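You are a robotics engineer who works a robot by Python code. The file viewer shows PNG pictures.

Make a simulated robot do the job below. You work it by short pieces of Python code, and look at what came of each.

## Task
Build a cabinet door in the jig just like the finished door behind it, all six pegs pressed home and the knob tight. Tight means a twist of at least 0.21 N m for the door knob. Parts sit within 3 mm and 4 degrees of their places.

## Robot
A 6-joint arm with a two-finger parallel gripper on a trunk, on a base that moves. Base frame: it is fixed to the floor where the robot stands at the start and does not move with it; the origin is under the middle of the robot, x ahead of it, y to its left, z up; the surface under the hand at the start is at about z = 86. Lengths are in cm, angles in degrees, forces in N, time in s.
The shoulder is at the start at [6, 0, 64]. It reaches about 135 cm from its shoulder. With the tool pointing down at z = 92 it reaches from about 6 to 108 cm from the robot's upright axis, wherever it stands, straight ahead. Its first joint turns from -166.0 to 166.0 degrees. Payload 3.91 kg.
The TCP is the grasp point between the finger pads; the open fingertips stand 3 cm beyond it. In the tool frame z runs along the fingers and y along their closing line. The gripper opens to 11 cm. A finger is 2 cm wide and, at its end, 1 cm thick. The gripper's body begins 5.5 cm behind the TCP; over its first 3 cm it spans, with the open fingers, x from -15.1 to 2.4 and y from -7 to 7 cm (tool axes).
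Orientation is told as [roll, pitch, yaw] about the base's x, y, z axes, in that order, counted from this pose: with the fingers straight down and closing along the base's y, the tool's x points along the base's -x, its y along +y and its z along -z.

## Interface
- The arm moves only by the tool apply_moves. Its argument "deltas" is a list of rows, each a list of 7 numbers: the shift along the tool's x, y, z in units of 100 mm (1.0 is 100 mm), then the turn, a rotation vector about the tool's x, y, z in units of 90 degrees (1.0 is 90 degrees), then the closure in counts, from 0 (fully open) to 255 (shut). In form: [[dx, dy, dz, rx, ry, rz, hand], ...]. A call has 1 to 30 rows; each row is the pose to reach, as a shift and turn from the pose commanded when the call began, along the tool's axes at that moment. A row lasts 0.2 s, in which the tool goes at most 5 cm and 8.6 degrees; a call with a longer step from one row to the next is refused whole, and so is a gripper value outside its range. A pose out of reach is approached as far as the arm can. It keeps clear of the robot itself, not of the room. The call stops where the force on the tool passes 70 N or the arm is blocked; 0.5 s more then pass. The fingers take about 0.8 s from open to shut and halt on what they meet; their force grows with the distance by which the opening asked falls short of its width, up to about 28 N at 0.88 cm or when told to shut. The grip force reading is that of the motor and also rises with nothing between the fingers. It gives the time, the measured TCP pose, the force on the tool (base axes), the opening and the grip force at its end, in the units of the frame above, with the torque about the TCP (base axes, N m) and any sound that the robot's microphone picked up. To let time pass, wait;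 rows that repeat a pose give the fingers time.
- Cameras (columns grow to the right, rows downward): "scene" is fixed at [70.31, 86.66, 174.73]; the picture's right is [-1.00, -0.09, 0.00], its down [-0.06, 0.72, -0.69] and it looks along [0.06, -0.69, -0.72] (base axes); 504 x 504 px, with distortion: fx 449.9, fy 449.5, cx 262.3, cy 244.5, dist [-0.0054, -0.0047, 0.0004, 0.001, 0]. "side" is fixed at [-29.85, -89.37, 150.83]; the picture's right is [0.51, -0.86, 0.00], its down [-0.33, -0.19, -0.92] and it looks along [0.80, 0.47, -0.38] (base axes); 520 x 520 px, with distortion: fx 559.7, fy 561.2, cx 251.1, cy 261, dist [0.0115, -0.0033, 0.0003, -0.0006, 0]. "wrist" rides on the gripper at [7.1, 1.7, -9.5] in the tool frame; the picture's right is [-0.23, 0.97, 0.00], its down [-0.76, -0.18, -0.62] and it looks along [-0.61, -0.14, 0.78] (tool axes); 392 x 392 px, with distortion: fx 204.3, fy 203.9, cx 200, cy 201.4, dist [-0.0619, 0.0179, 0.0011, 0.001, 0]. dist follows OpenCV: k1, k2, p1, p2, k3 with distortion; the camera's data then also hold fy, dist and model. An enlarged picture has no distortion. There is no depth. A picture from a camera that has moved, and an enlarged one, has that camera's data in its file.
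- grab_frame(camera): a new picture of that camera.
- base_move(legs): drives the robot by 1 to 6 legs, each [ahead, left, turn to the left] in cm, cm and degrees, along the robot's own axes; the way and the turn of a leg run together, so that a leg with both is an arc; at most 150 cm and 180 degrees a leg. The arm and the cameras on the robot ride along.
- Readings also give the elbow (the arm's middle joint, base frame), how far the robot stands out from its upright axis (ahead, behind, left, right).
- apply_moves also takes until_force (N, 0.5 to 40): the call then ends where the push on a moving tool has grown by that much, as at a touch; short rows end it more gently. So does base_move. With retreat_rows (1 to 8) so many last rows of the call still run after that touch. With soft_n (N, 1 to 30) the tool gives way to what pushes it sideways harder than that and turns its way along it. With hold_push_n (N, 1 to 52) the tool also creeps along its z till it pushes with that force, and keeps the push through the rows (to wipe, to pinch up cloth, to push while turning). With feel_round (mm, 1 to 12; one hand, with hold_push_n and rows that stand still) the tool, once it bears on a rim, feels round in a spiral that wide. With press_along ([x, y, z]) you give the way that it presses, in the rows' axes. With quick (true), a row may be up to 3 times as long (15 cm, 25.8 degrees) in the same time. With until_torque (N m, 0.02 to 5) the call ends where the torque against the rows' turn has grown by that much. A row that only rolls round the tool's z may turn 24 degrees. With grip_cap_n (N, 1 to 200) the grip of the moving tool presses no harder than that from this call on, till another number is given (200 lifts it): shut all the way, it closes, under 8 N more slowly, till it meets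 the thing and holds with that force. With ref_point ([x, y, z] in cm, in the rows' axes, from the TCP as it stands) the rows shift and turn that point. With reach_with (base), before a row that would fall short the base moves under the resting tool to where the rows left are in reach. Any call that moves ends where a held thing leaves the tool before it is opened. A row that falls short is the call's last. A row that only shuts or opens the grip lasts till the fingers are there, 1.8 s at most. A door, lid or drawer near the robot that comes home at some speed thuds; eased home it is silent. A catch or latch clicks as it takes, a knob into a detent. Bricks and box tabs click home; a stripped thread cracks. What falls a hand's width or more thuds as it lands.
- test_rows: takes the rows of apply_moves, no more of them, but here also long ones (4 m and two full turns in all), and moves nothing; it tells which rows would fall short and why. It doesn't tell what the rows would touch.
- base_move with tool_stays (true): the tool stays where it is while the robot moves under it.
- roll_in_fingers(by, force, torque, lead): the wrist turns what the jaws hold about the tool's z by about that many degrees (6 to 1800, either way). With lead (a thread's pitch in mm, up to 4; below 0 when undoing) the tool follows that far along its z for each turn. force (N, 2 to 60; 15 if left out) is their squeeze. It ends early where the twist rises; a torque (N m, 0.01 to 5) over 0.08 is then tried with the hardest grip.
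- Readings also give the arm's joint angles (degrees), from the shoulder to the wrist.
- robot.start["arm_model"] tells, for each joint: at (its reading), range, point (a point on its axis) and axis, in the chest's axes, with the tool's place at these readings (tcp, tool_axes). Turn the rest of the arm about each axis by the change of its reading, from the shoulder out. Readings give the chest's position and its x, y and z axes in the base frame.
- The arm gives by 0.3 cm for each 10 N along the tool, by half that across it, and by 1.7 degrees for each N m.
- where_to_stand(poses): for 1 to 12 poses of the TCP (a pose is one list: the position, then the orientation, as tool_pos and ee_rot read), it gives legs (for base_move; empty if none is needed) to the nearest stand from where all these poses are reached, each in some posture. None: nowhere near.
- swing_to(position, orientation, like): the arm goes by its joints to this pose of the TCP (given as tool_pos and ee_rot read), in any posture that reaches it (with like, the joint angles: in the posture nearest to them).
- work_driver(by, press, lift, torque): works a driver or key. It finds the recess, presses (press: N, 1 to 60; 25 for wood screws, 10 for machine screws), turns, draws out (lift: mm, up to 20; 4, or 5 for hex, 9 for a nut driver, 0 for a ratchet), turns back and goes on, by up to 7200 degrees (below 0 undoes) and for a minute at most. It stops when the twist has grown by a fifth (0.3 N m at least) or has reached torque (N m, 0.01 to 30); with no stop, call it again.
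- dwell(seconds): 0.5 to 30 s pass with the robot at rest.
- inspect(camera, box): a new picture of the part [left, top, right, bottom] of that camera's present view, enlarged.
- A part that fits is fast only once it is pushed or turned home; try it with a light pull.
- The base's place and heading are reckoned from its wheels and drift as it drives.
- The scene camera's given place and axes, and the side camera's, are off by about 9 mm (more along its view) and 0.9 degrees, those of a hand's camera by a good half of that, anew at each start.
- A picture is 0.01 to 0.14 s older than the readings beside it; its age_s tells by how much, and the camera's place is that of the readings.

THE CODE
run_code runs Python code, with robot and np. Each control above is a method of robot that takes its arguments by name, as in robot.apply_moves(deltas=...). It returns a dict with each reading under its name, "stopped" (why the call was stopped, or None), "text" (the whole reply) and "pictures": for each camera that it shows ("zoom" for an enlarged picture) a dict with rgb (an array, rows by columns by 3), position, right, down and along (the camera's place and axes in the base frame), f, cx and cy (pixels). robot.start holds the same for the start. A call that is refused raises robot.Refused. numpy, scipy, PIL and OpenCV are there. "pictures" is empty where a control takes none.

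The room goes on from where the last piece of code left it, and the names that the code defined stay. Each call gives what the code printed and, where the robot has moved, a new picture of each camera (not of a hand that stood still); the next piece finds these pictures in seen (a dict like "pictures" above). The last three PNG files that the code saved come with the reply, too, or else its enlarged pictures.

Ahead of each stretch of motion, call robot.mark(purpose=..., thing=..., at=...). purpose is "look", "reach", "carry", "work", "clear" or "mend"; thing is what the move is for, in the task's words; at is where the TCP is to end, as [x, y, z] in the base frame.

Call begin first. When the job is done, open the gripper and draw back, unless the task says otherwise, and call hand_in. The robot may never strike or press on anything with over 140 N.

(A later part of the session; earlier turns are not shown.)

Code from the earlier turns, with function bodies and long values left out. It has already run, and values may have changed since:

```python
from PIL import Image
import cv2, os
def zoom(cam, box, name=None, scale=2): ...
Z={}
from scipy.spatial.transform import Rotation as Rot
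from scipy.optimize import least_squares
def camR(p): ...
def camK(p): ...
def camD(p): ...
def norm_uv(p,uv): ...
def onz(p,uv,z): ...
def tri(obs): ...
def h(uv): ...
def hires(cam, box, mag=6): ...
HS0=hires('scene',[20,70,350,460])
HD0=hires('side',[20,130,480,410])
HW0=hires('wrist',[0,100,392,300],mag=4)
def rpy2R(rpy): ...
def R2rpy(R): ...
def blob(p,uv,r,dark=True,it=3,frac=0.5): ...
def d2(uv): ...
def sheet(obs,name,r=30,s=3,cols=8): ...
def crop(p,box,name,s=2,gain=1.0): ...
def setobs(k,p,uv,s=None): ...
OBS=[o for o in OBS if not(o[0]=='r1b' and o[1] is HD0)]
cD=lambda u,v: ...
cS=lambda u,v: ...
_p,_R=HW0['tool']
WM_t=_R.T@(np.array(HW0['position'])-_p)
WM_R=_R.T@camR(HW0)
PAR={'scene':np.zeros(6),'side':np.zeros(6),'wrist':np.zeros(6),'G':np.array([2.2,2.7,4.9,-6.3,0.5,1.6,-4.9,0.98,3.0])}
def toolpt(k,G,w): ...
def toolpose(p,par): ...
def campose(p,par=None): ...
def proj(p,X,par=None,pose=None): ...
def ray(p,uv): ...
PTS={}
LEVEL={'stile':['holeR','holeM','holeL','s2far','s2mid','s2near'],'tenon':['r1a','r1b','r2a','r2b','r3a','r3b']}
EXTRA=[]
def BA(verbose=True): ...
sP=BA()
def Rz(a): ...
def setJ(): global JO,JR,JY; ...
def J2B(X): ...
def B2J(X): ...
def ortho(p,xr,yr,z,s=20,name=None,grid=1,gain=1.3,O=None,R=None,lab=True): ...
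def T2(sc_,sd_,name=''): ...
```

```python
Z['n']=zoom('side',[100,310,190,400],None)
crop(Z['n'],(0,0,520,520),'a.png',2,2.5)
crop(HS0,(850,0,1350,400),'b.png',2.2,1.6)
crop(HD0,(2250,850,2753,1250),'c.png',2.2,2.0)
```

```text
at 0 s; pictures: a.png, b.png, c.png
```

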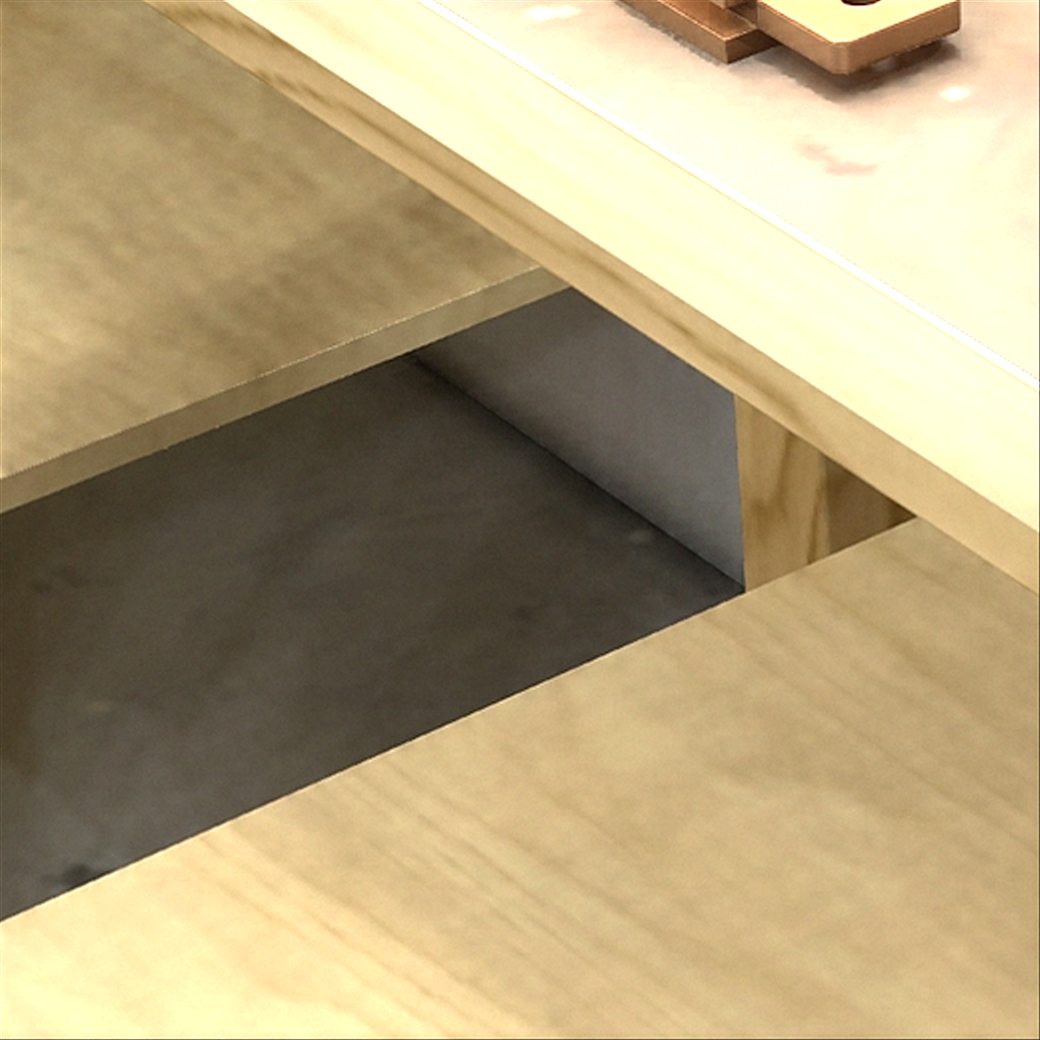

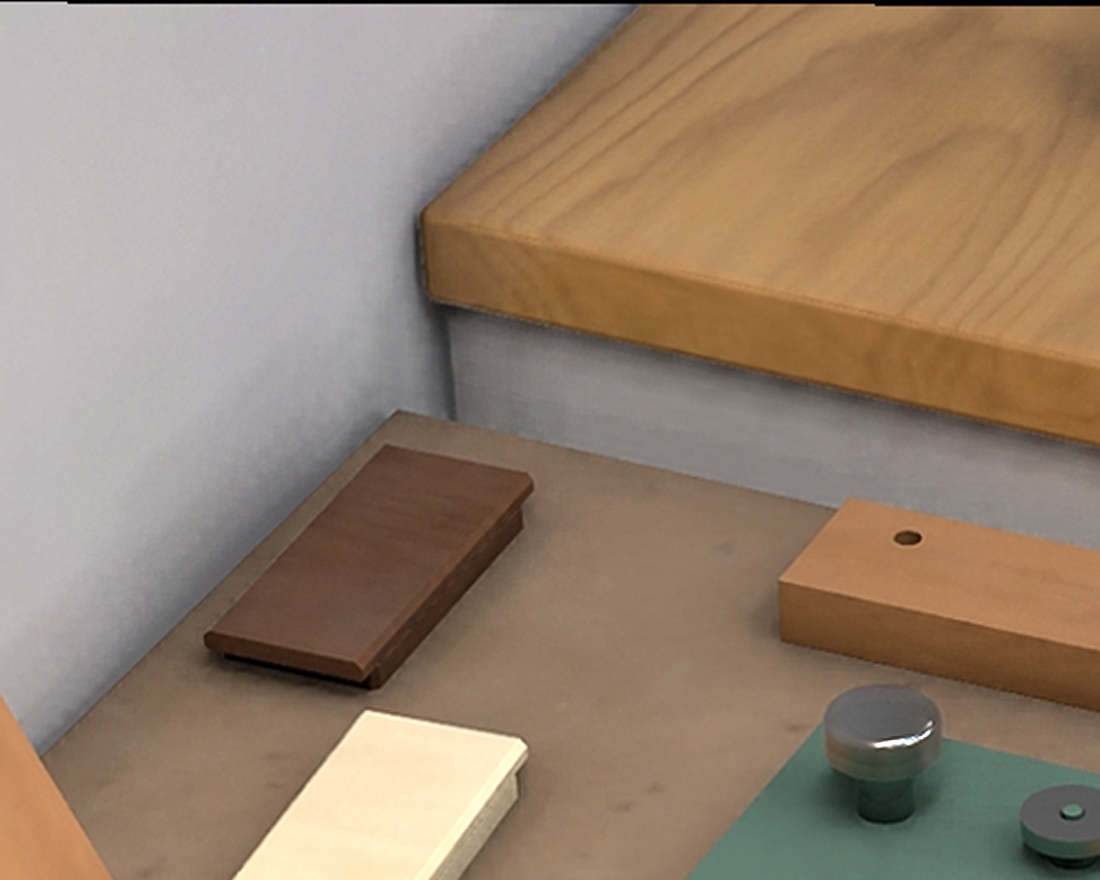

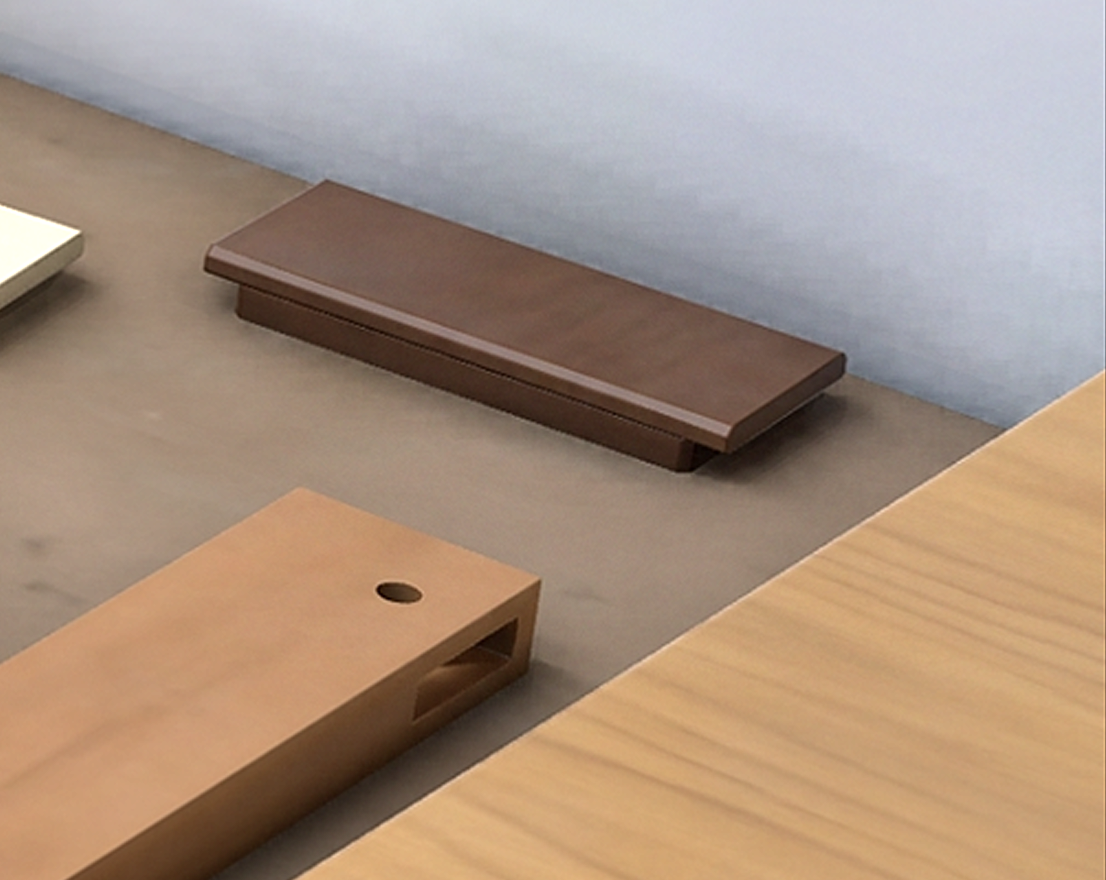

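```python
Z['n']['cam']='side'
print(B2J(onz(Z['n'],(405/2,355/2),0)),B2J(onz(Z['n'],(745/2,589/2),0)))
cS=lambda u,v:(850+u/2.2,v/2.2); cD=lambda u,v:(2250+u/2.2,850+v/2.2)
for a,b in [((207,634),(325,180)),((386,446),(843,352)),((526,474),(731,426)),((360,664),(214,245)),((376,689),(236,317))]:
    X,e=tri([(HS0,cS(*a)),(HD0,cD(*b))]); print(B2J(X),e)
print(B2J(onz(HS0,cS(421,213),90.6)),B2J(onz(HS0,cS(640,5),90.6)))
print(B2J(onz(HD0,cD(0,72),85.9)),B2J(onz(HD0,cD(1005,428),85.9)),B2J(onz(HS0,cS(40,755),85.9)))
```

```text
[ 27.39 131.98   0.  ] [ 27.56 105.54   0.  ]
[ 23.93 -26.7   87.31] [0.005910998022329619, 0.005910998022351978]
[ 24.25 -37.86  87.35] [0.031719680587294546, 0.03171968058730634]
[ 19.76 -37.99  87.35] [0.014084681275829711, 0.014084681275814562]
[ 19.31 -26.97  87.37] [0.04716732002613474, 0.04716732002611845]
[ 19.3  -27.71  86.11] [0.030745771670437176, 0.030745771670414902]
[ 26.61 -45.21  90.6 ] [ 26.72 -60.04  90.6 ]
[ 26.46 -17.44  85.9 ] [ 26.48 -40.31  85.9 ] [ 26.34 -21.35  85.9 ]
at 0 s; pictures: none, as the robot has not moved
```

```python
d=J2B([-73,-6,0]); print(d)
LOG=[]
def show(r):
    global LAST
    LAST=r; LOG.append({k:v for k,v in r.items() if k!='pictures'})
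    print(r['text'])
robot.mark(purpose='reach',thing='middle rail',at=[float(60.33+d[0]),float(-3.58+d[1]),107.9])
r=robot.base_move(legs=[[float(d[0]),float(d[1]),0]]); show(r)
```

```text
[ 25.29 -11.39   0.  ]
clock: 2.0
tool_pos: [85.21, -15.06, 108.04]
ee_rot: [0.1, 0.0, -0.2]
contact_force: [-0.8, 0.7, 0.9]
moment: [0.03, -0.03, 0.01]
width: 10.98
grip_force: 0.0
joint angles: [3.8, -5.1, 0.0, 94.5, 0.0, 90.5, -3.8]
elbow: [30.24, -11.49, 123.24]
robot x, y, heading: [25.02, -11.13, 0.1]
stands out: [75.5, 30.5, 30.5, 30.5]
chest position: [31.12, -11.31, 63.92]
chest axes: [[1.0, -0.0021, -0.0021], [0.0021, 1.0, 0.0], [0.0021, 0.0, 1.0]]
at 2 s; pictures: scene, wrist, side
```

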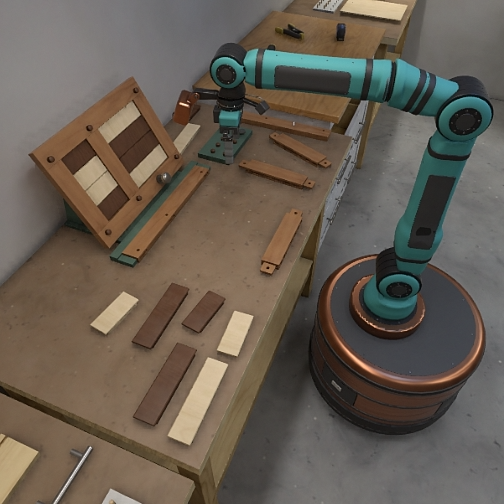

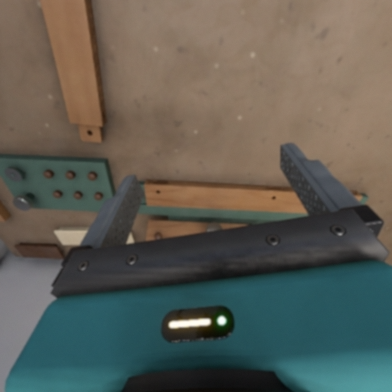

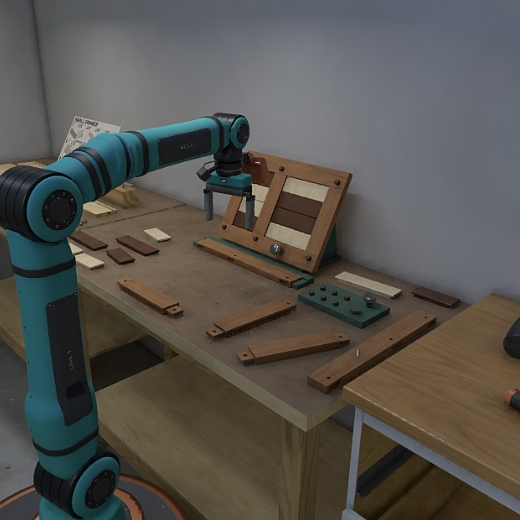

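```python
def rel(r,p):
    t=np.array(r['tool_pos']);R=rpy2R(r['ee_rot'])
    return R.T@(np.array(p['position'])-t), np.degrees(Rot.from_matrix(WM_R.T@R.T@camR(p)).as_rotvec())
print(rel(robot.start,robot.start['pictures']['wrist']))
print(rel(r,r['pictures']['wrist']))
print({k:v for k,v in r['pictures']['wrist'].items() if k!='rgb'}, r['pictures']['wrist']['right'].tolist(), r['pictures']['wrist']['along'].tolist())
g=robot.grab_frame(camera='wrist'); print(g.keys(), g['pictures']['wrist']['position'],g['pictures']['wrist']['right'].tolist())
HW1=hires('wrist',[0,0,392,270],mag=4)
Image.fromarray(HW1['rgb']).save('a.png')
print(HW1['position'],HW1['right'].tolist())
```

```text
(array([ 7.2 ,  1.72, -9.37]), array([0., 0., 0.]))
Traceback (most recent call last):
  File "code15", line 6, in <module>
    print(rel(r,r['pictures']['wrist']))
                ~~~~~~~~~~~~~^^^^^^^^^
KeyError: 'wrist'
at 2 s; pictures: none, as the robot has not moved
```

```python
print(rel(r,seen['wrist']))
print({k:v for k,v in seen['wrist'].items() if k!='rgb'}, seen['wrist']['right'].tolist(), seen['wrist']['along'].tolist())
g=robot.grab_frame(camera='wrist'); print(g.keys(), g['pictures']['wrist']['position'],g['pictures']['wrist']['right'].tolist())
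HW1=hires('wrist',[0,0,392,270],mag=4)
Image.fromarray(HW1['rgb']).save('a.png')
print(HW1['position'],HW1['right'].tolist())
```

```text
(array([ 7.2 ,  1.77, -9.42]), array([-0.08,  0.  , -0.26]))
{'position': array([ 78.02, -13.28, 117.46]), 'right': array([ 0.23,  0.97, -0.  ]), 'down': array([ 0.76, -0.18,  0.62]), 'along': array([ 0.61, -0.14, -0.78]), 'f': 204.3, 'cx': 200.0, 'cy': 201.4, 'fy': 203.9, 'dist': array([-0.06,  0.02,  0.  ,  0.  ,  0.  ]), 'model': 'radial', 'age_s': 0.042} [0.2292, 0.9734, -0.0002] [0.6059, -0.1428, -0.7826]
dict_keys(['stopped', 'text', 'taken', 'pictures']) [ 78.02 -13.28 117.46] [0.2292, 0.9734, -0.0002]
[ 78.02 -13.28 117.46] [0.2292, 0.9734, -0.0002]
at 2 s; pictures: a.png
```

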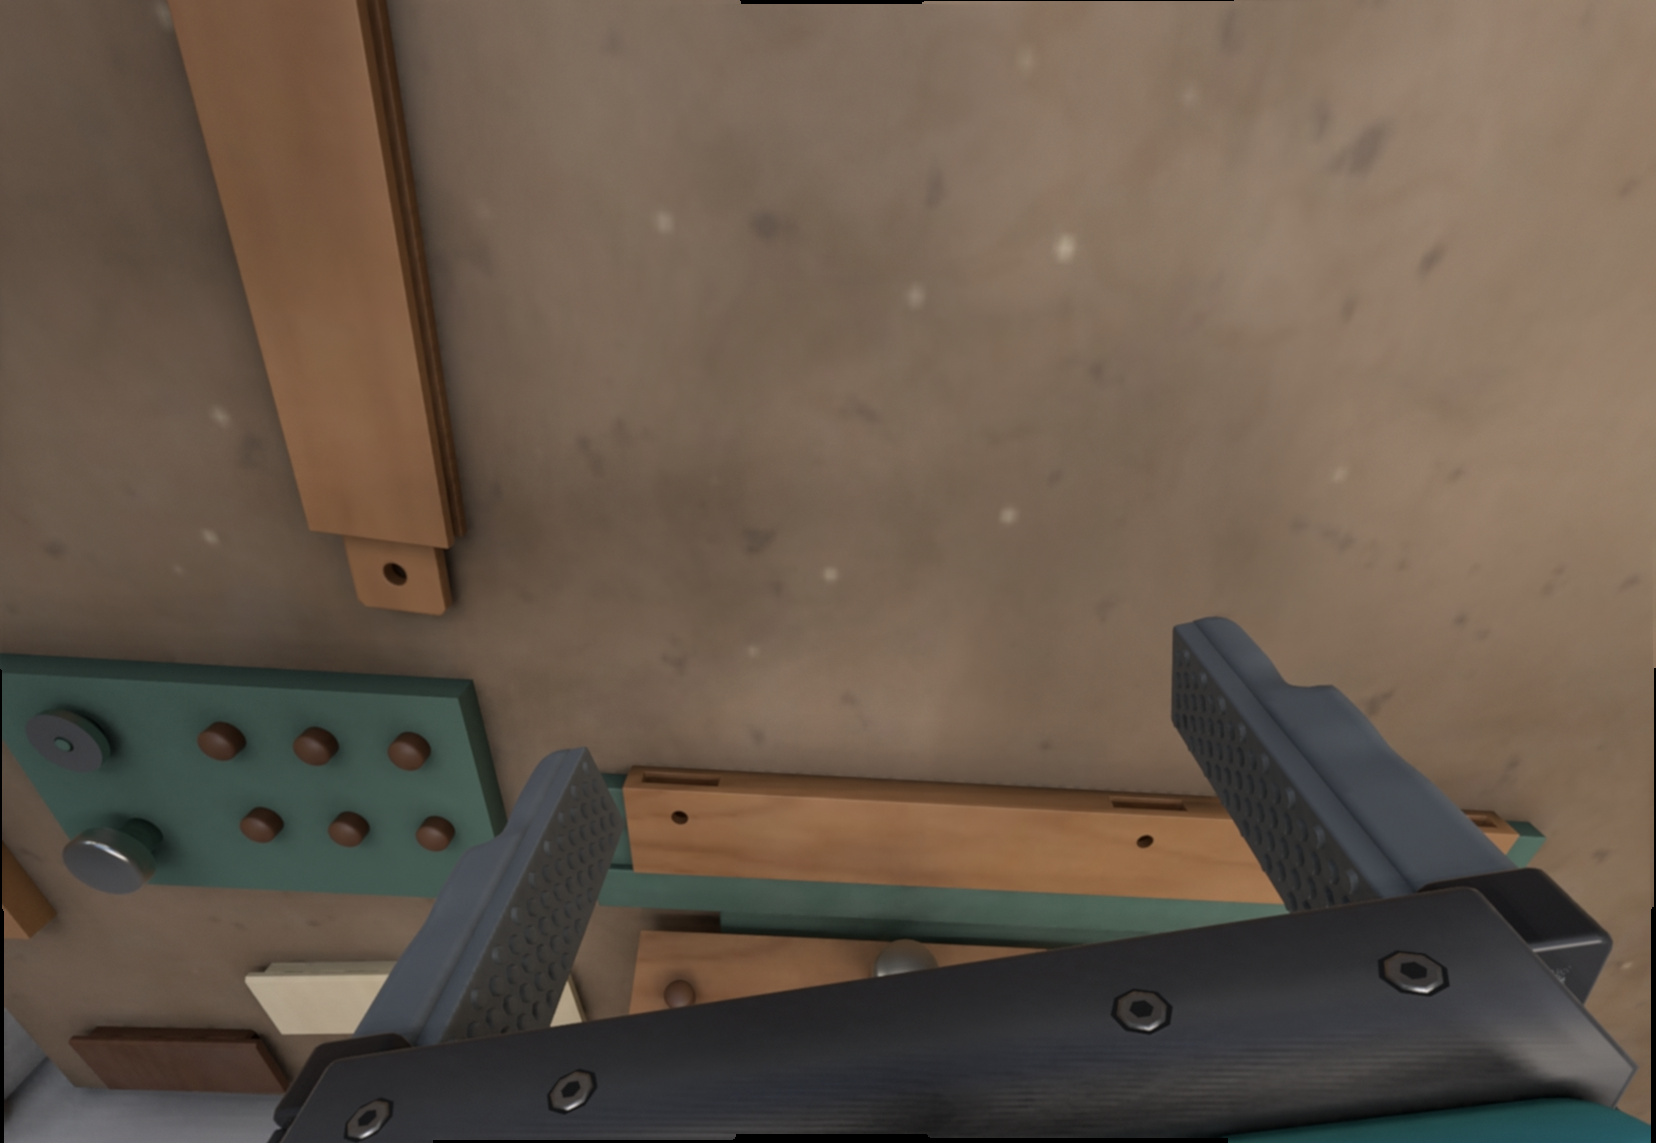

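```python
ZB=85.9
NID=[0]
def tag(p,r=None,ep=1):
    r=LAST if r is None else r
    p['tool']=(np.array(r['tool_pos'],float),rpy2R(r['ee_rot'])); p['w']=r['width']; p['ep']=ep; p['read']=p['tool']
    return p
def gray(p):
    if '_g' not in p: p['_g']=cv2.cvtColor(p['rgb'],cv2.COLOR_RGB2GRAY).astype(np.float32)
    return p['_g']
def patch(p,X,half,s,pose=None):
    n=int(round(half*s)); a=np.arange(-n,n+1)/s
    xx,yy=np.meshgrid(a,a)
    P=np.stack([xx+X[0],yy+X[1],np.full_like(xx,X[2])],-1)
    uv=proj(p,P,pose=pose).astype(np.float32)
    H,W=p['rgb'].shape[:2]
    if uv[...,0].min()<6 or uv[...,1].min()<6 or uv[...,0].max()>W-7 or uv[...,1].max()>H-7: return None
    return cv2.remap(gray(p),uv[...,0],uv[...,1],cv2.INTER_LINEAR)
SS=25
def hp(a): 
    a=np.log(a+5); return cv2.GaussianBlur(a,(0,0),0.06*SS)-cv2.GaussianBlur(a,(0,0),0.45*SS)
LM={}
def find_landmarks(p,xr,yr,thr=0.022):
    s=12
    im=ortho(p,xr,yr,ZB,s=s,grid=0,gain=1.0).astype(np.float32)
    g=np.log(im.mean(2)+5)
    dg=cv2.GaussianBlur(g,(0,0),0.15*s)-cv2.GaussianBlur(g,(0,0),0.6*s)
    ch=cv2.GaussianBlur(im,(0,0),1.0); rg=ch[...,0]/(ch[...,1]+1); gb=ch[...,1]/(ch[...,2]+1)
    med=np.median(g[(rg>1.08)&(rg<1.3)])
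    gx=np.hypot(cv2.Sobel(cv2.GaussianBlur(g,(0,0),1),cv2.CV_32F,1,0),cv2.Sobel(cv2.GaussianBlur(g,(0,0),1),cv2.CV_32F,0,1))/8*s
    bad=((rg<1.03)|(rg>1.33)|(gx>1.0)|(abs(g-med)>0.45)).astype(np.uint8)
    bad=cv2.dilate(bad,cv2.getStructuringElement(cv2.MORPH_ELLIPSE,(int(3.0*s)|1,)*2))
    a=abs(dg); mx=cv2.dilate(a,np.ones((int(2*s)|1,)*2,np.uint8))
    vs,us=np.where((a==mx)&(a>thr)&(bad==0)); n=0
    for v,u in zip(vs,us):
        X=J2B([xr[1]-v/s,yr[1]-u/s,ZB])
        if any(np.linalg.norm(PTS[k][:2]-X[:2])<1.2 for k in LM): continue
        pt=patch(p,X,2.2,SS)
        if pt is None: continue
        k='L%d'%len(LM); LM[k]=p; PTS[k]=X; OBS.append((k,p,tuple(proj(p,X)),1.0)); n+=1
    return n
def lm_template(k):
    p=LM[k]; uv=[o[2] for o in OBS if o[0]==k and o[1] is p][0] if (k not in LMUV) else LMUV[k]
    LMUV[k]=uv
    pt=patch(p,onz(p,uv,ZB),2.0,SS)
    if pt is None: return None
    t=hp(pt); c=t.shape[0]//2; n=int(0.85*SS)
    return t[c-n:c+n+1,c-n:c+n+1]
LMUV={};LMT={}
def match(p,search=0.6,mn=0.8,pose=None):
    out=[]; pose=campose(p) if pose is None else pose
    for k in LM:
        if LM[k] is p: continue
        if (PTS[k]-pose[0])@pose[1][:,2]<3: continue
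        if k not in LMT: LMT[k]=lm_template(k)
        t=LMT[k]
        if t is None: continue
        pt=patch(p,PTS[k],1.15+search,SS,pose)
        if pt is None: continue
        a=hp(pt); m=int(0.3*SS); a=a[m:-m,m:-m]
        c=cv2.matchTemplate(a,t,cv2.TM_CCOEFF_NORMED)
        v,u=np.unravel_index(c.argmax(),c.shape)
        if c[v,u]<mn or v in(0,c.shape[0]-1) or u in(0,c.shape[1]-1): continue
        ratio=a[v:v+t.shape[0],u:u+t.shape[1]].std()/t.std()
        if not 0.5<ratio<2: continue
        du=0.5*(c[v,u-1]-c[v,u+1])/(c[v,u-1]-2*c[v,u]+c[v,u+1]); dv=0.5*(c[v-1,u]-c[v+1,u])/(c[v-1,u]-2*c[v,u]+c[v+1,u])
        off=np.array([u+du-(c.shape[1]-1)/2,v+dv-(c.shape[0]-1)/2,0])/SS
        out.append((k,tuple(proj(p,PTS[k]+off,pose=pose)),float(c[v,u]),off))
    return out
print(find_landmarks(HS0,(-38,25),(-40,76)))
im=ortho(HS0,(-42,28),(-50,90),ZB,s=11,grid=0)
for k in LM:
    X=B2J(PTS[k]); cv2.circle(im,(int((90-X[1])*11),int((28-X[0])*11)),8,(0,255,0),1)
Image.fromarray(im).save('a.png')
tag(HW1)
for p in (HD0,HW0,HW1):
    m=match(p,0.9); o=np.array([a[3] for a in m]); print(len(m),np.median(o,0),np.median(abs(o-np.median(o,0)),0))
```

```text
169
128 [0.35 0.52 0.  ] [0.01 0.03 0.  ]
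43 [0.14 0.17 0.  ] [0.02 0.04 0.  ]
50 [0.09 0.08 0.  ] [0.07 0.06 0.  ]
at 2 s; pictures: a.png
```

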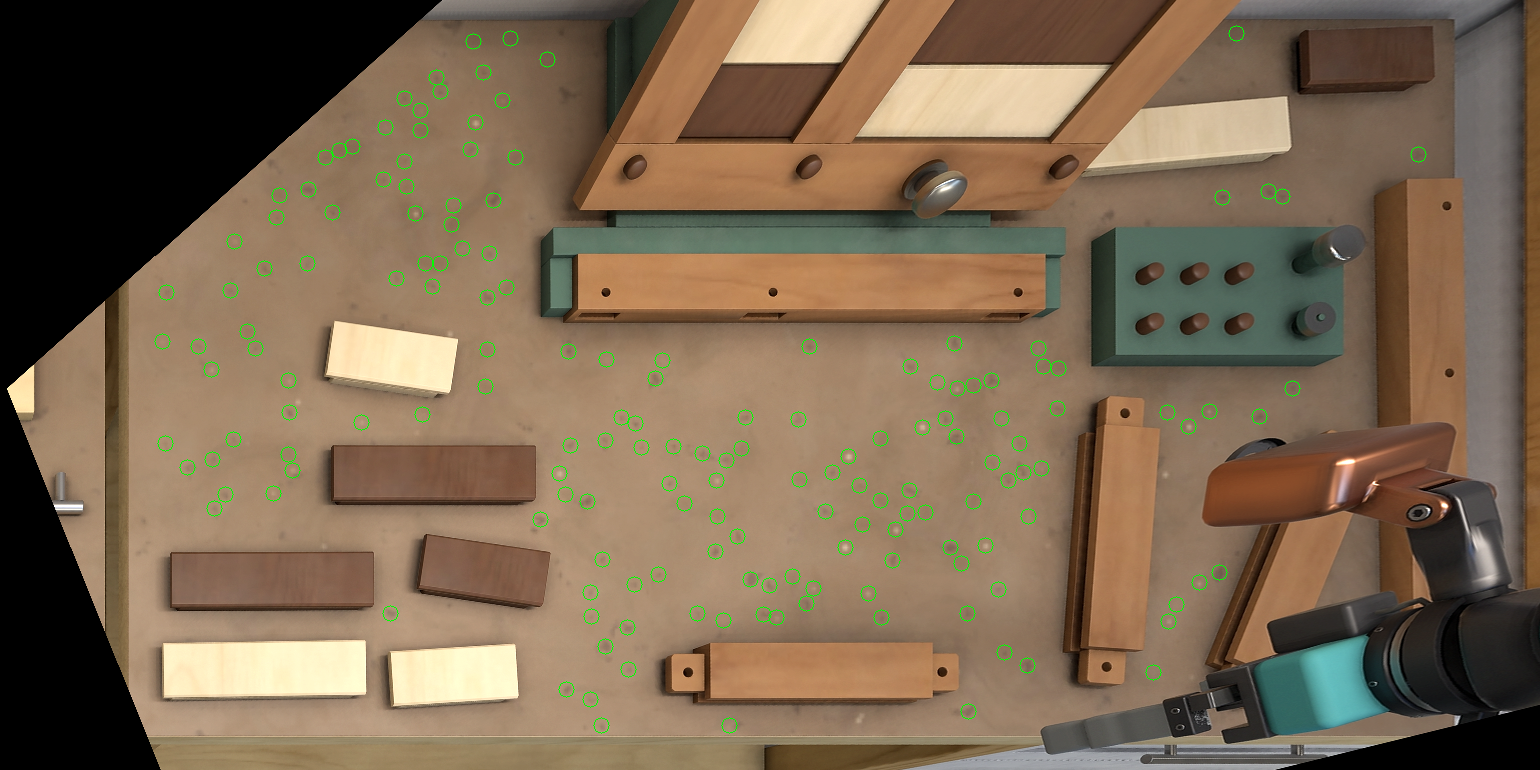

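```python
def addmatch(p,search=0.9,sig=1.0,tol=0.3):
    m=match(p,search); o=np.array([a[3] for a in m]); md=np.median(o,0)
    global OBS
    OBS=[x for x in OBS if not(x[1] is p and x[0] in LM and LM[x[0]] is not p)]
    n=0
    for k,uv,c,off in m:
        if np.linalg.norm(off-md)<tol: OBS.append((k,p,uv,sig)); n+=1
    return n
print(addmatch(HD0),addmatch(HW0),addmatch(HW1))
for k,uv,rr in [('r2a',(395,574),18),('holeR',(680,817),13),('holeM',(1145,841),13)]: setobs(k,HW1,blob(HW1,uv,rr),0.7)
for k,uv in {'T_b2m':(369,1119),'T_b1m':(572,1090),'T_b1p':(1142,1010),'T_b2p':(1413,972)}.items(): setobs(k,HW1,uv,2)
HW0['id']=HS0['id']=HD0['id']=0; HW1['id']=1
PAR['ep0']=np.zeros(3); PAR['dp0']=np.zeros(6); PAR['dp1']=np.zeros(6); PAR['zb']=np.array([86.08])
DPS=np.array([.08,.08,.08,.12,.12,.15])
def BA(verbose=True,iters=12,showpics=None):
    cnt={}
    for o in OBS: cnt[o[0]]=cnt.get(o[0],0)+1
    obs=[o for o in OBS if cnt[o[0]]>1 or o[0].startswith('T_')]
    names=sorted({o[0] for o in obs if not o[0].startswith('T_')}); ni={k:i for i,k in enumerate(names)}
    for k in names:
        if k not in PTS: PTS[k]=tri([(o[1],o[2]) for o in obs if o[0]==k])[0]
    keys=list(PAR); xp=np.concatenate([PAR[k] for k in keys]).astype(float); P=np.array([PTS[k] for k in names])
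    pics={id(o[1]):o[1] for o in obs}
    grp={i:[o for o in obs if id(o[1])==i] for i in pics}
    order=[o for i in pics for o in grp[i]]
    pidx=np.array([ni.get(o[0],-1) for o in order]); UV=np.array([o[2] for o in order]); SG=np.array([o[3] for o in order])
    lmi=np.array([ni[k] for k in names if k in LM])
    def unpack(x):
        par={};i=0
        for k in keys: n=len(PAR[k]); par[k]=x[i:i+n]; i+=n
        return par
    def rimg(x,P):
        par=unpack(x); out=[]; j=0
        for i,p in pics.items():
            n=len(grp[i]); X=P[pidx[j:j+n]].copy()
            for q in np.where(pidx[j:j+n]<0)[0]:
                t,R=toolpose(p,par); X[q]=t+R@toolpt(grp[i][q][0],par['G'],p['w'])
            out.append(proj(p,X,par)); j+=n
        return (np.vstack(out)-UV)/SG[:,None]
    def rpri(x,P):
        par=unpack(x); r=[par['scene']/[.6,.6,1.2,.6,.6,.6],par['side']/[.6,.6,1.2,.6,.6,.6],par['wrist']/[.35,.35,.7,.35,.35,.35],
           [(par['G'][7]-0.98)/0.04,(par['G'][8]-3.0)/0.05]]
        for k in keys:
            if k.startswith('dp'): r.append(par[k]/DPS)
            if k.startswith('ep'): r.append(par[k]/[1,1,1])
        r.append((P[lmi,2]-par['zb'][0])/0.005)
        for g,l in LEVEL.items():
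            z=np.array([P[ni[k],2] for k in l if k in ni])
            if len(z): r.append((z-z.mean())/0.01)
        return np.concatenate(r)
    nP=len(xp); N=nP+3*len(names)
    import scipy.sparse as sp
    for it in range(iters):
        e=rimg(xp,P); q=rpri(xp,P); w=1/np.sqrt(1+(e**2).sum(1)/2.0**2)
        J=np.zeros((e.size+len(q),N))
        for a in range(nP):
            d=np.zeros(nP); d[a]=1e-4
            J[:e.size,a]=(((rimg(xp+d,P)-e)/1e-4)*w[:,None]).ravel(); J[e.size:,a]=(rpri(xp+d,P)-q)/1e-4
        rows=np.where(pidx>=0)[0]
        for a in range(3):
            d=np.zeros(3); d[a]=1e-4; de=(rimg(xp,P+d)-e)/1e-4*w[:,None]
            for b in range(2): J[2*rows+b,nP+3*pidx[rows]+a]=de[rows,b]
        if it==0:
            Jz=np.zeros((len(q),len(names)))
            for a in range(len(names)):
                Q=P.copy(); Q[a,2]+=1e-4; Jz[:,a]=(rpri(xp,Q)-q)/1e-4
        J[e.size:,nP+2::3]=Jz
        rr=np.concatenate([(e*w[:,None]).ravel(),q]); Js=sp.csr_matrix(J)
        H=(Js.T@Js).toarray()+1e-6*np.eye(N); dx=-np.linalg.solve(H,Js.T@rr)
        xp=xp+dx[:nP]; P=P+dx[nP:].reshape(-1,3)
        if abs(dx[:nP]).max()<1e-3: break
    PAR.update(unpack(xp)); PTS.update(dict(zip(names,P)))
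    global ZB
    ZB=float(PAR['zb'][0])
    for k in LM:
        if k not in ni: PTS[k]=onz(LM[k],[o[2] for o in OBS if o[0]==k][0],ZB)
    setJ()
    if verbose:
        e=rimg(xp,P)*SG[:,None]; j=0
        for i,p in pics.items():
            n=len(grp[i]); ee=e[j:j+n]; j+=n
            print(p['cam'],p.get('id'),n,'med %.2f'%np.median(np.hypot(*ee.T)),' '.join('%s(%.1f,%.1f)'%(o[0],*a) for o,a in zip(grp[i],ee) if o[0] not in LM and np.hypot(*a)>1.5*o[3]))
        sd_=unpack(np.sqrt(np.diag(np.linalg.inv(H)))[:nP])
        for k in keys: print(k,np.round(PAR[k],3),'+-',np.round(sd_[k],3))
        for g,l in LEVEL.items(): print(g,np.mean([PTS[k][2] for k in l if k in ni])-ZB)
        print('J',JO,JY)
BA()
for k in PTS:
    if k not in LM: print(k,B2J(PTS[k]))
```

```text
128 43 49
scene 0 145 med 0.15 
side 0 146 med 0.16 
wrist 0 56 med 0.17 
wrist 1 56 med 0.18 
scene [ 0.45 -0.46  0.05  0.11  0.91 -0.85] +- [0.26 0.17 0.52 0.04 0.1  0.1 ]
side [-0.45 -0.09  1.06  0.08  0.07 -0.52] +- [0.33 0.1  0.62 0.02 0.13 0.05]
wrist [ 0.57 -0.39 -1.29  0.02 -0.07 -0.5 ] +- [0.04 0.02 0.07 0.1  0.1  0.08]
G [ 2.28  2.49  4.54 -6.23  0.55  1.57 -4.7   0.96  3.01] +- [0.04 0.01 0.03 0.07 0.01 0.06 0.07 0.02 0.05]
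ep0 [ 0.11 -0.15 -0.25] +- [0.15 0.14 0.19]
dp0 [ 0.   -0.    0.02  0.02  0.01 -0.01] +- [0.08 0.08 0.06 0.06 0.09 0.15]
dp1 [ 0.01 -0.   -0.02 -0.07 -0.    0.01] +- [0.08 0.08 0.06 0.07 0.1  0.12]
zb [86.14] +- [0.13]
stile 1.9751146793379775
tenon 1.3534501757853548
J [ 97.06 -26.4    0.  ] -16.542525113408203
holeL [ 0.   36.55 88.12]
holeM [ 0.01 21.73 88.12]
holeR [ 0.    0.   88.12]
r1a [-33.49   6.06  87.5 ]
r1b [-33.71  28.85  87.47]
r2a [-10.4  -10.25  87.5 ]
r2b [-33.02  -8.61  87.5 ]
r3a [-13.74 -29.46  87.5 ]
r3b [-34.73 -20.84  87.5 ]
s2far [  7.66 -37.97  88.12]
s2mid [ -7.14 -38.22  88.12]
s2near [-28.85 -38.49  88.09]
at 2 s; pictures: none, as the robot has not moved
```

```python
ZT=ZB+1.975
def edge_profile(p,A,B,nrm,half=0.4,n=60,s=100,pose=None):
    """mean colour profile across a 3D line A-B, along nrm; returns offset of the strongest edge"""
    A=np.array(A,float);B=np.array(B,float);nrm=np.array(nrm,float)
    t=np.linspace(0,1,n)[:,None,None]; o=np.arange(-half,half+1e-9,1/s)
    X=A+(B-A)*t+o[None,:,None]*nrm
    uv=proj(p,X,pose=pose).astype(np.float32)
    im=cv2.remap(p['rgb'],uv[...,0],uv[...,1],cv2.INTER_CUBIC).astype(float).mean(0)
    from scipy.ndimage import gaussian_filter1d
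    g=np.linalg.norm(gaussian_filter1d(im,1.5,axis=0,order=1),axis=1)
    i=g[2:-2].argmax()+2
    d=0.5*(g[i-1]-g[i+1])/(g[i-1]-2*g[i]+g[i+1]+1e-9)
    return o[i]+d/s,g[i]
def frame(a,b):
    A=PTS[a].copy();B=PTS[b].copy(); O=(A+B)/2; O[2]=0
    return O,Rz(np.degrees(np.arctan2(*(A-B)[1::-1])))
O,R=frame('r2a','r2b')
a=ortho(HW1,(8,14),(-3.5,3.5),ZT,s=70,O=O,R=R,gain=1.5); b=ortho(HW1,(8,14),(-3.5,3.5),ZB+1.353,s=70,O=O,R=R,gain=1.5)
c=ortho(HW0,(-14,-8),(-3.5,3.5),ZT,s=70,O=O,R=R,gain=1.5); d=ortho(HW0,(-14,-8),(-3.5,3.5),ZB+1.353,s=70,O=O,R=R,gain=1.5)
Image.fromarray(np.vstack([np.hstack([a,b]),np.hstack([c,d])])).save('a.png')
a=ortho(HW1,(-3,7),(-5,5),ZT,s=50,gain=1.5); b=ortho(HS0,(-3,7),(31,41),ZT,s=50,gain=1.5)
Image.fromarray(np.hstack([b,a])).save('b.png')
def wallview(p,O,ax,ar,zr,s=80,gain=2.0):
    """view of the vertical plane through O along ax (base frame)"""
    W=int((ar[1]-ar[0])*s);H=int((zr[1]-zr[0])*s)
    aa,zz=np.meshgrid(ar[1]-np.arange(W)/s,zr[1]-np.arange(H)/s)
    X=np.array(O)+aa[...,None]*np.array(ax)+zz[...,None]*np.array([0,0,1.])
    uv=proj(p,X).astype(np.float32); im=np.clip(cv2.remap(p['rgb'],uv[...,0],uv[...,1],cv2.INTER_CUBIC)*gain,0,255).astype(np.uint8)
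    for x in np.arange(np.ceil(ar[0]*2)/2,ar[1],0.5):
        for z in np.arange(np.ceil(zr[0]*2)/2,zr[1],0.5): cv2.circle(im,(int(round((ar[1]-x)*s)),int(round((zr[1]-z)*s))),1,(0,255,0),-1)
        if x==int(x): cv2.putText(im,'%g'%x,(int((ar[1]-x)*s)-5,12),0,0.4,(0,255,0),1)
    for z in np.arange(np.ceil(zr[0]),zr[1],1): cv2.putText(im,'%g'%z,(2,int((zr[1]-z)*s)+4),0,0.4,(0,255,0),1)
    return im
ims=[wallview(HD0,J2B([-1.4,y,ZB]),JR[:,1],(-3,3),(-0.5,2.5),s=140) for y in (0,21.73)]
Image.fromarray(np.vstack(ims)).save('c.png')
```

```text
at 2 s; pictures: a.png, b.png, c.png
```

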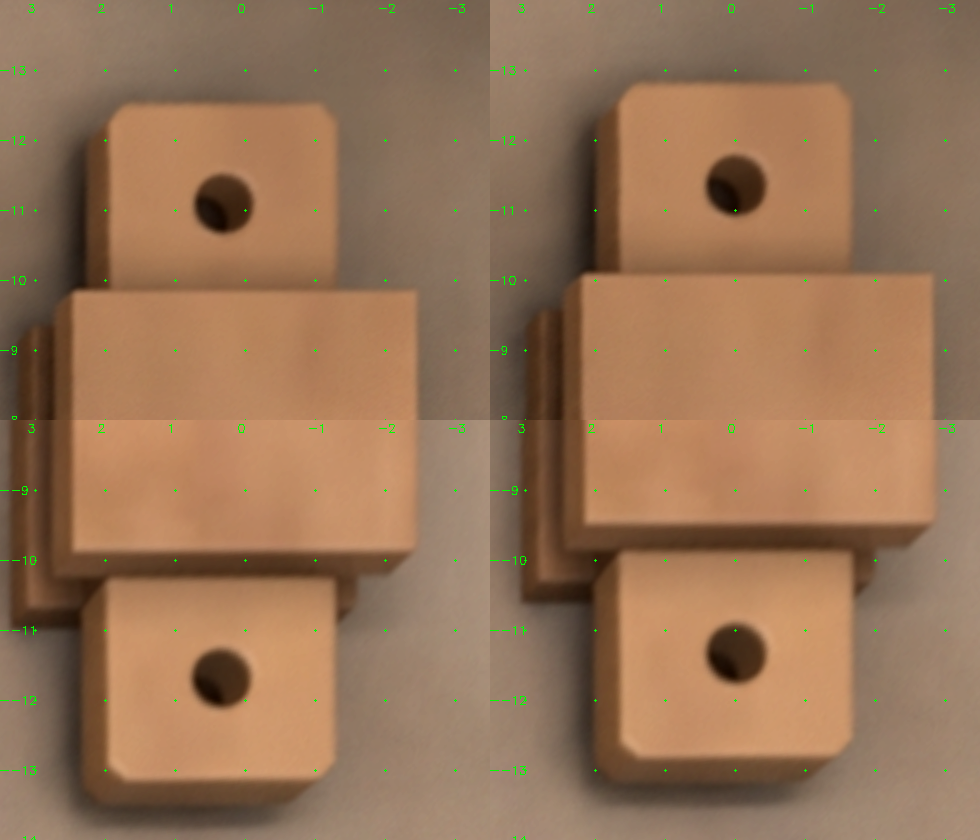

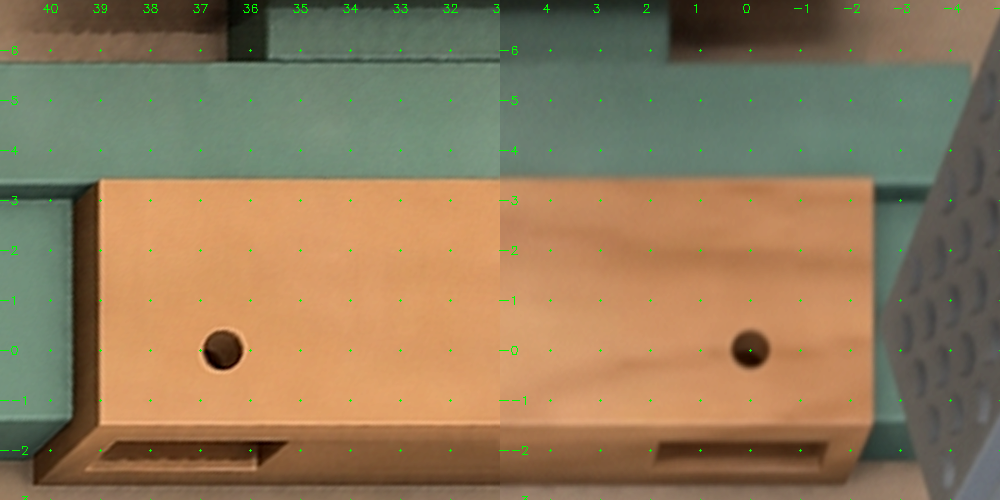

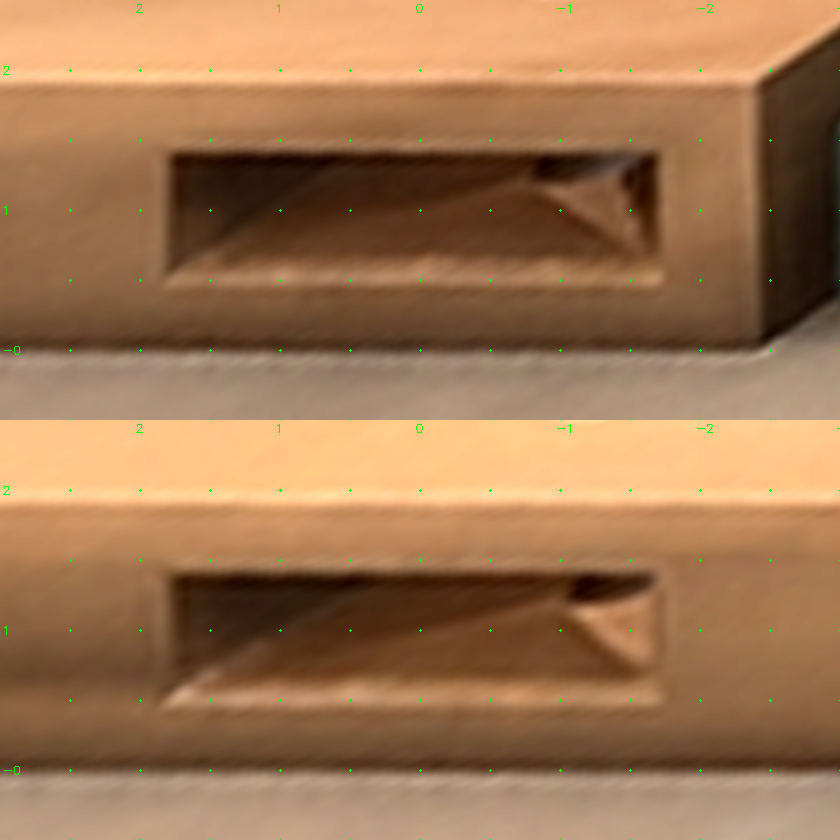

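```python
ims=[wallview(HD0,J2B([-35.96,y,ZB]),JR[:,1],(-3,3),(-0.5,2.5),s=140) for y in (7.5,)]
O,R=frame('r1b','r1a')
ims.append(wallview(HD0,O-R[:,0]*9.85+[0,0,ZB],-R[:,1],(-3,3),(-0.5,2.5),s=140))
Image.fromarray(np.vstack(ims)).save('a.png')
a=ortho(HS0,(-37.5,-30),(42,57),ZB+1.25,s=70,gain=1.0)
b=ortho(HD0,(-37.5,-30),(42,57),ZB+1.25,s=70,gain=1.2)
Image.fromarray(np.vstack([a,b])).save('b.png')
ims=[wallview(HD0,J2B([19.2,-32,ZB]),JR[:,1],(-7.5,7.5),(-0.5,2.5),s=80,gain=3),wallview(HD0,J2B([-36.2,50,ZB]),JR[:,1],(-7.5,7.5),(-0.5,2.5),s=80,gain=1.5),wallview(HD0,J2B([-15.7,42.3,ZB]),JR[:,0],(-7.5,7.5),(-0.5,2.5),s=80,gain=3)]
Image.fromarray(np.vstack(ims)).save('c.png')
```

```text
at 2 s; pictures: a.png, b.png, c.png
```

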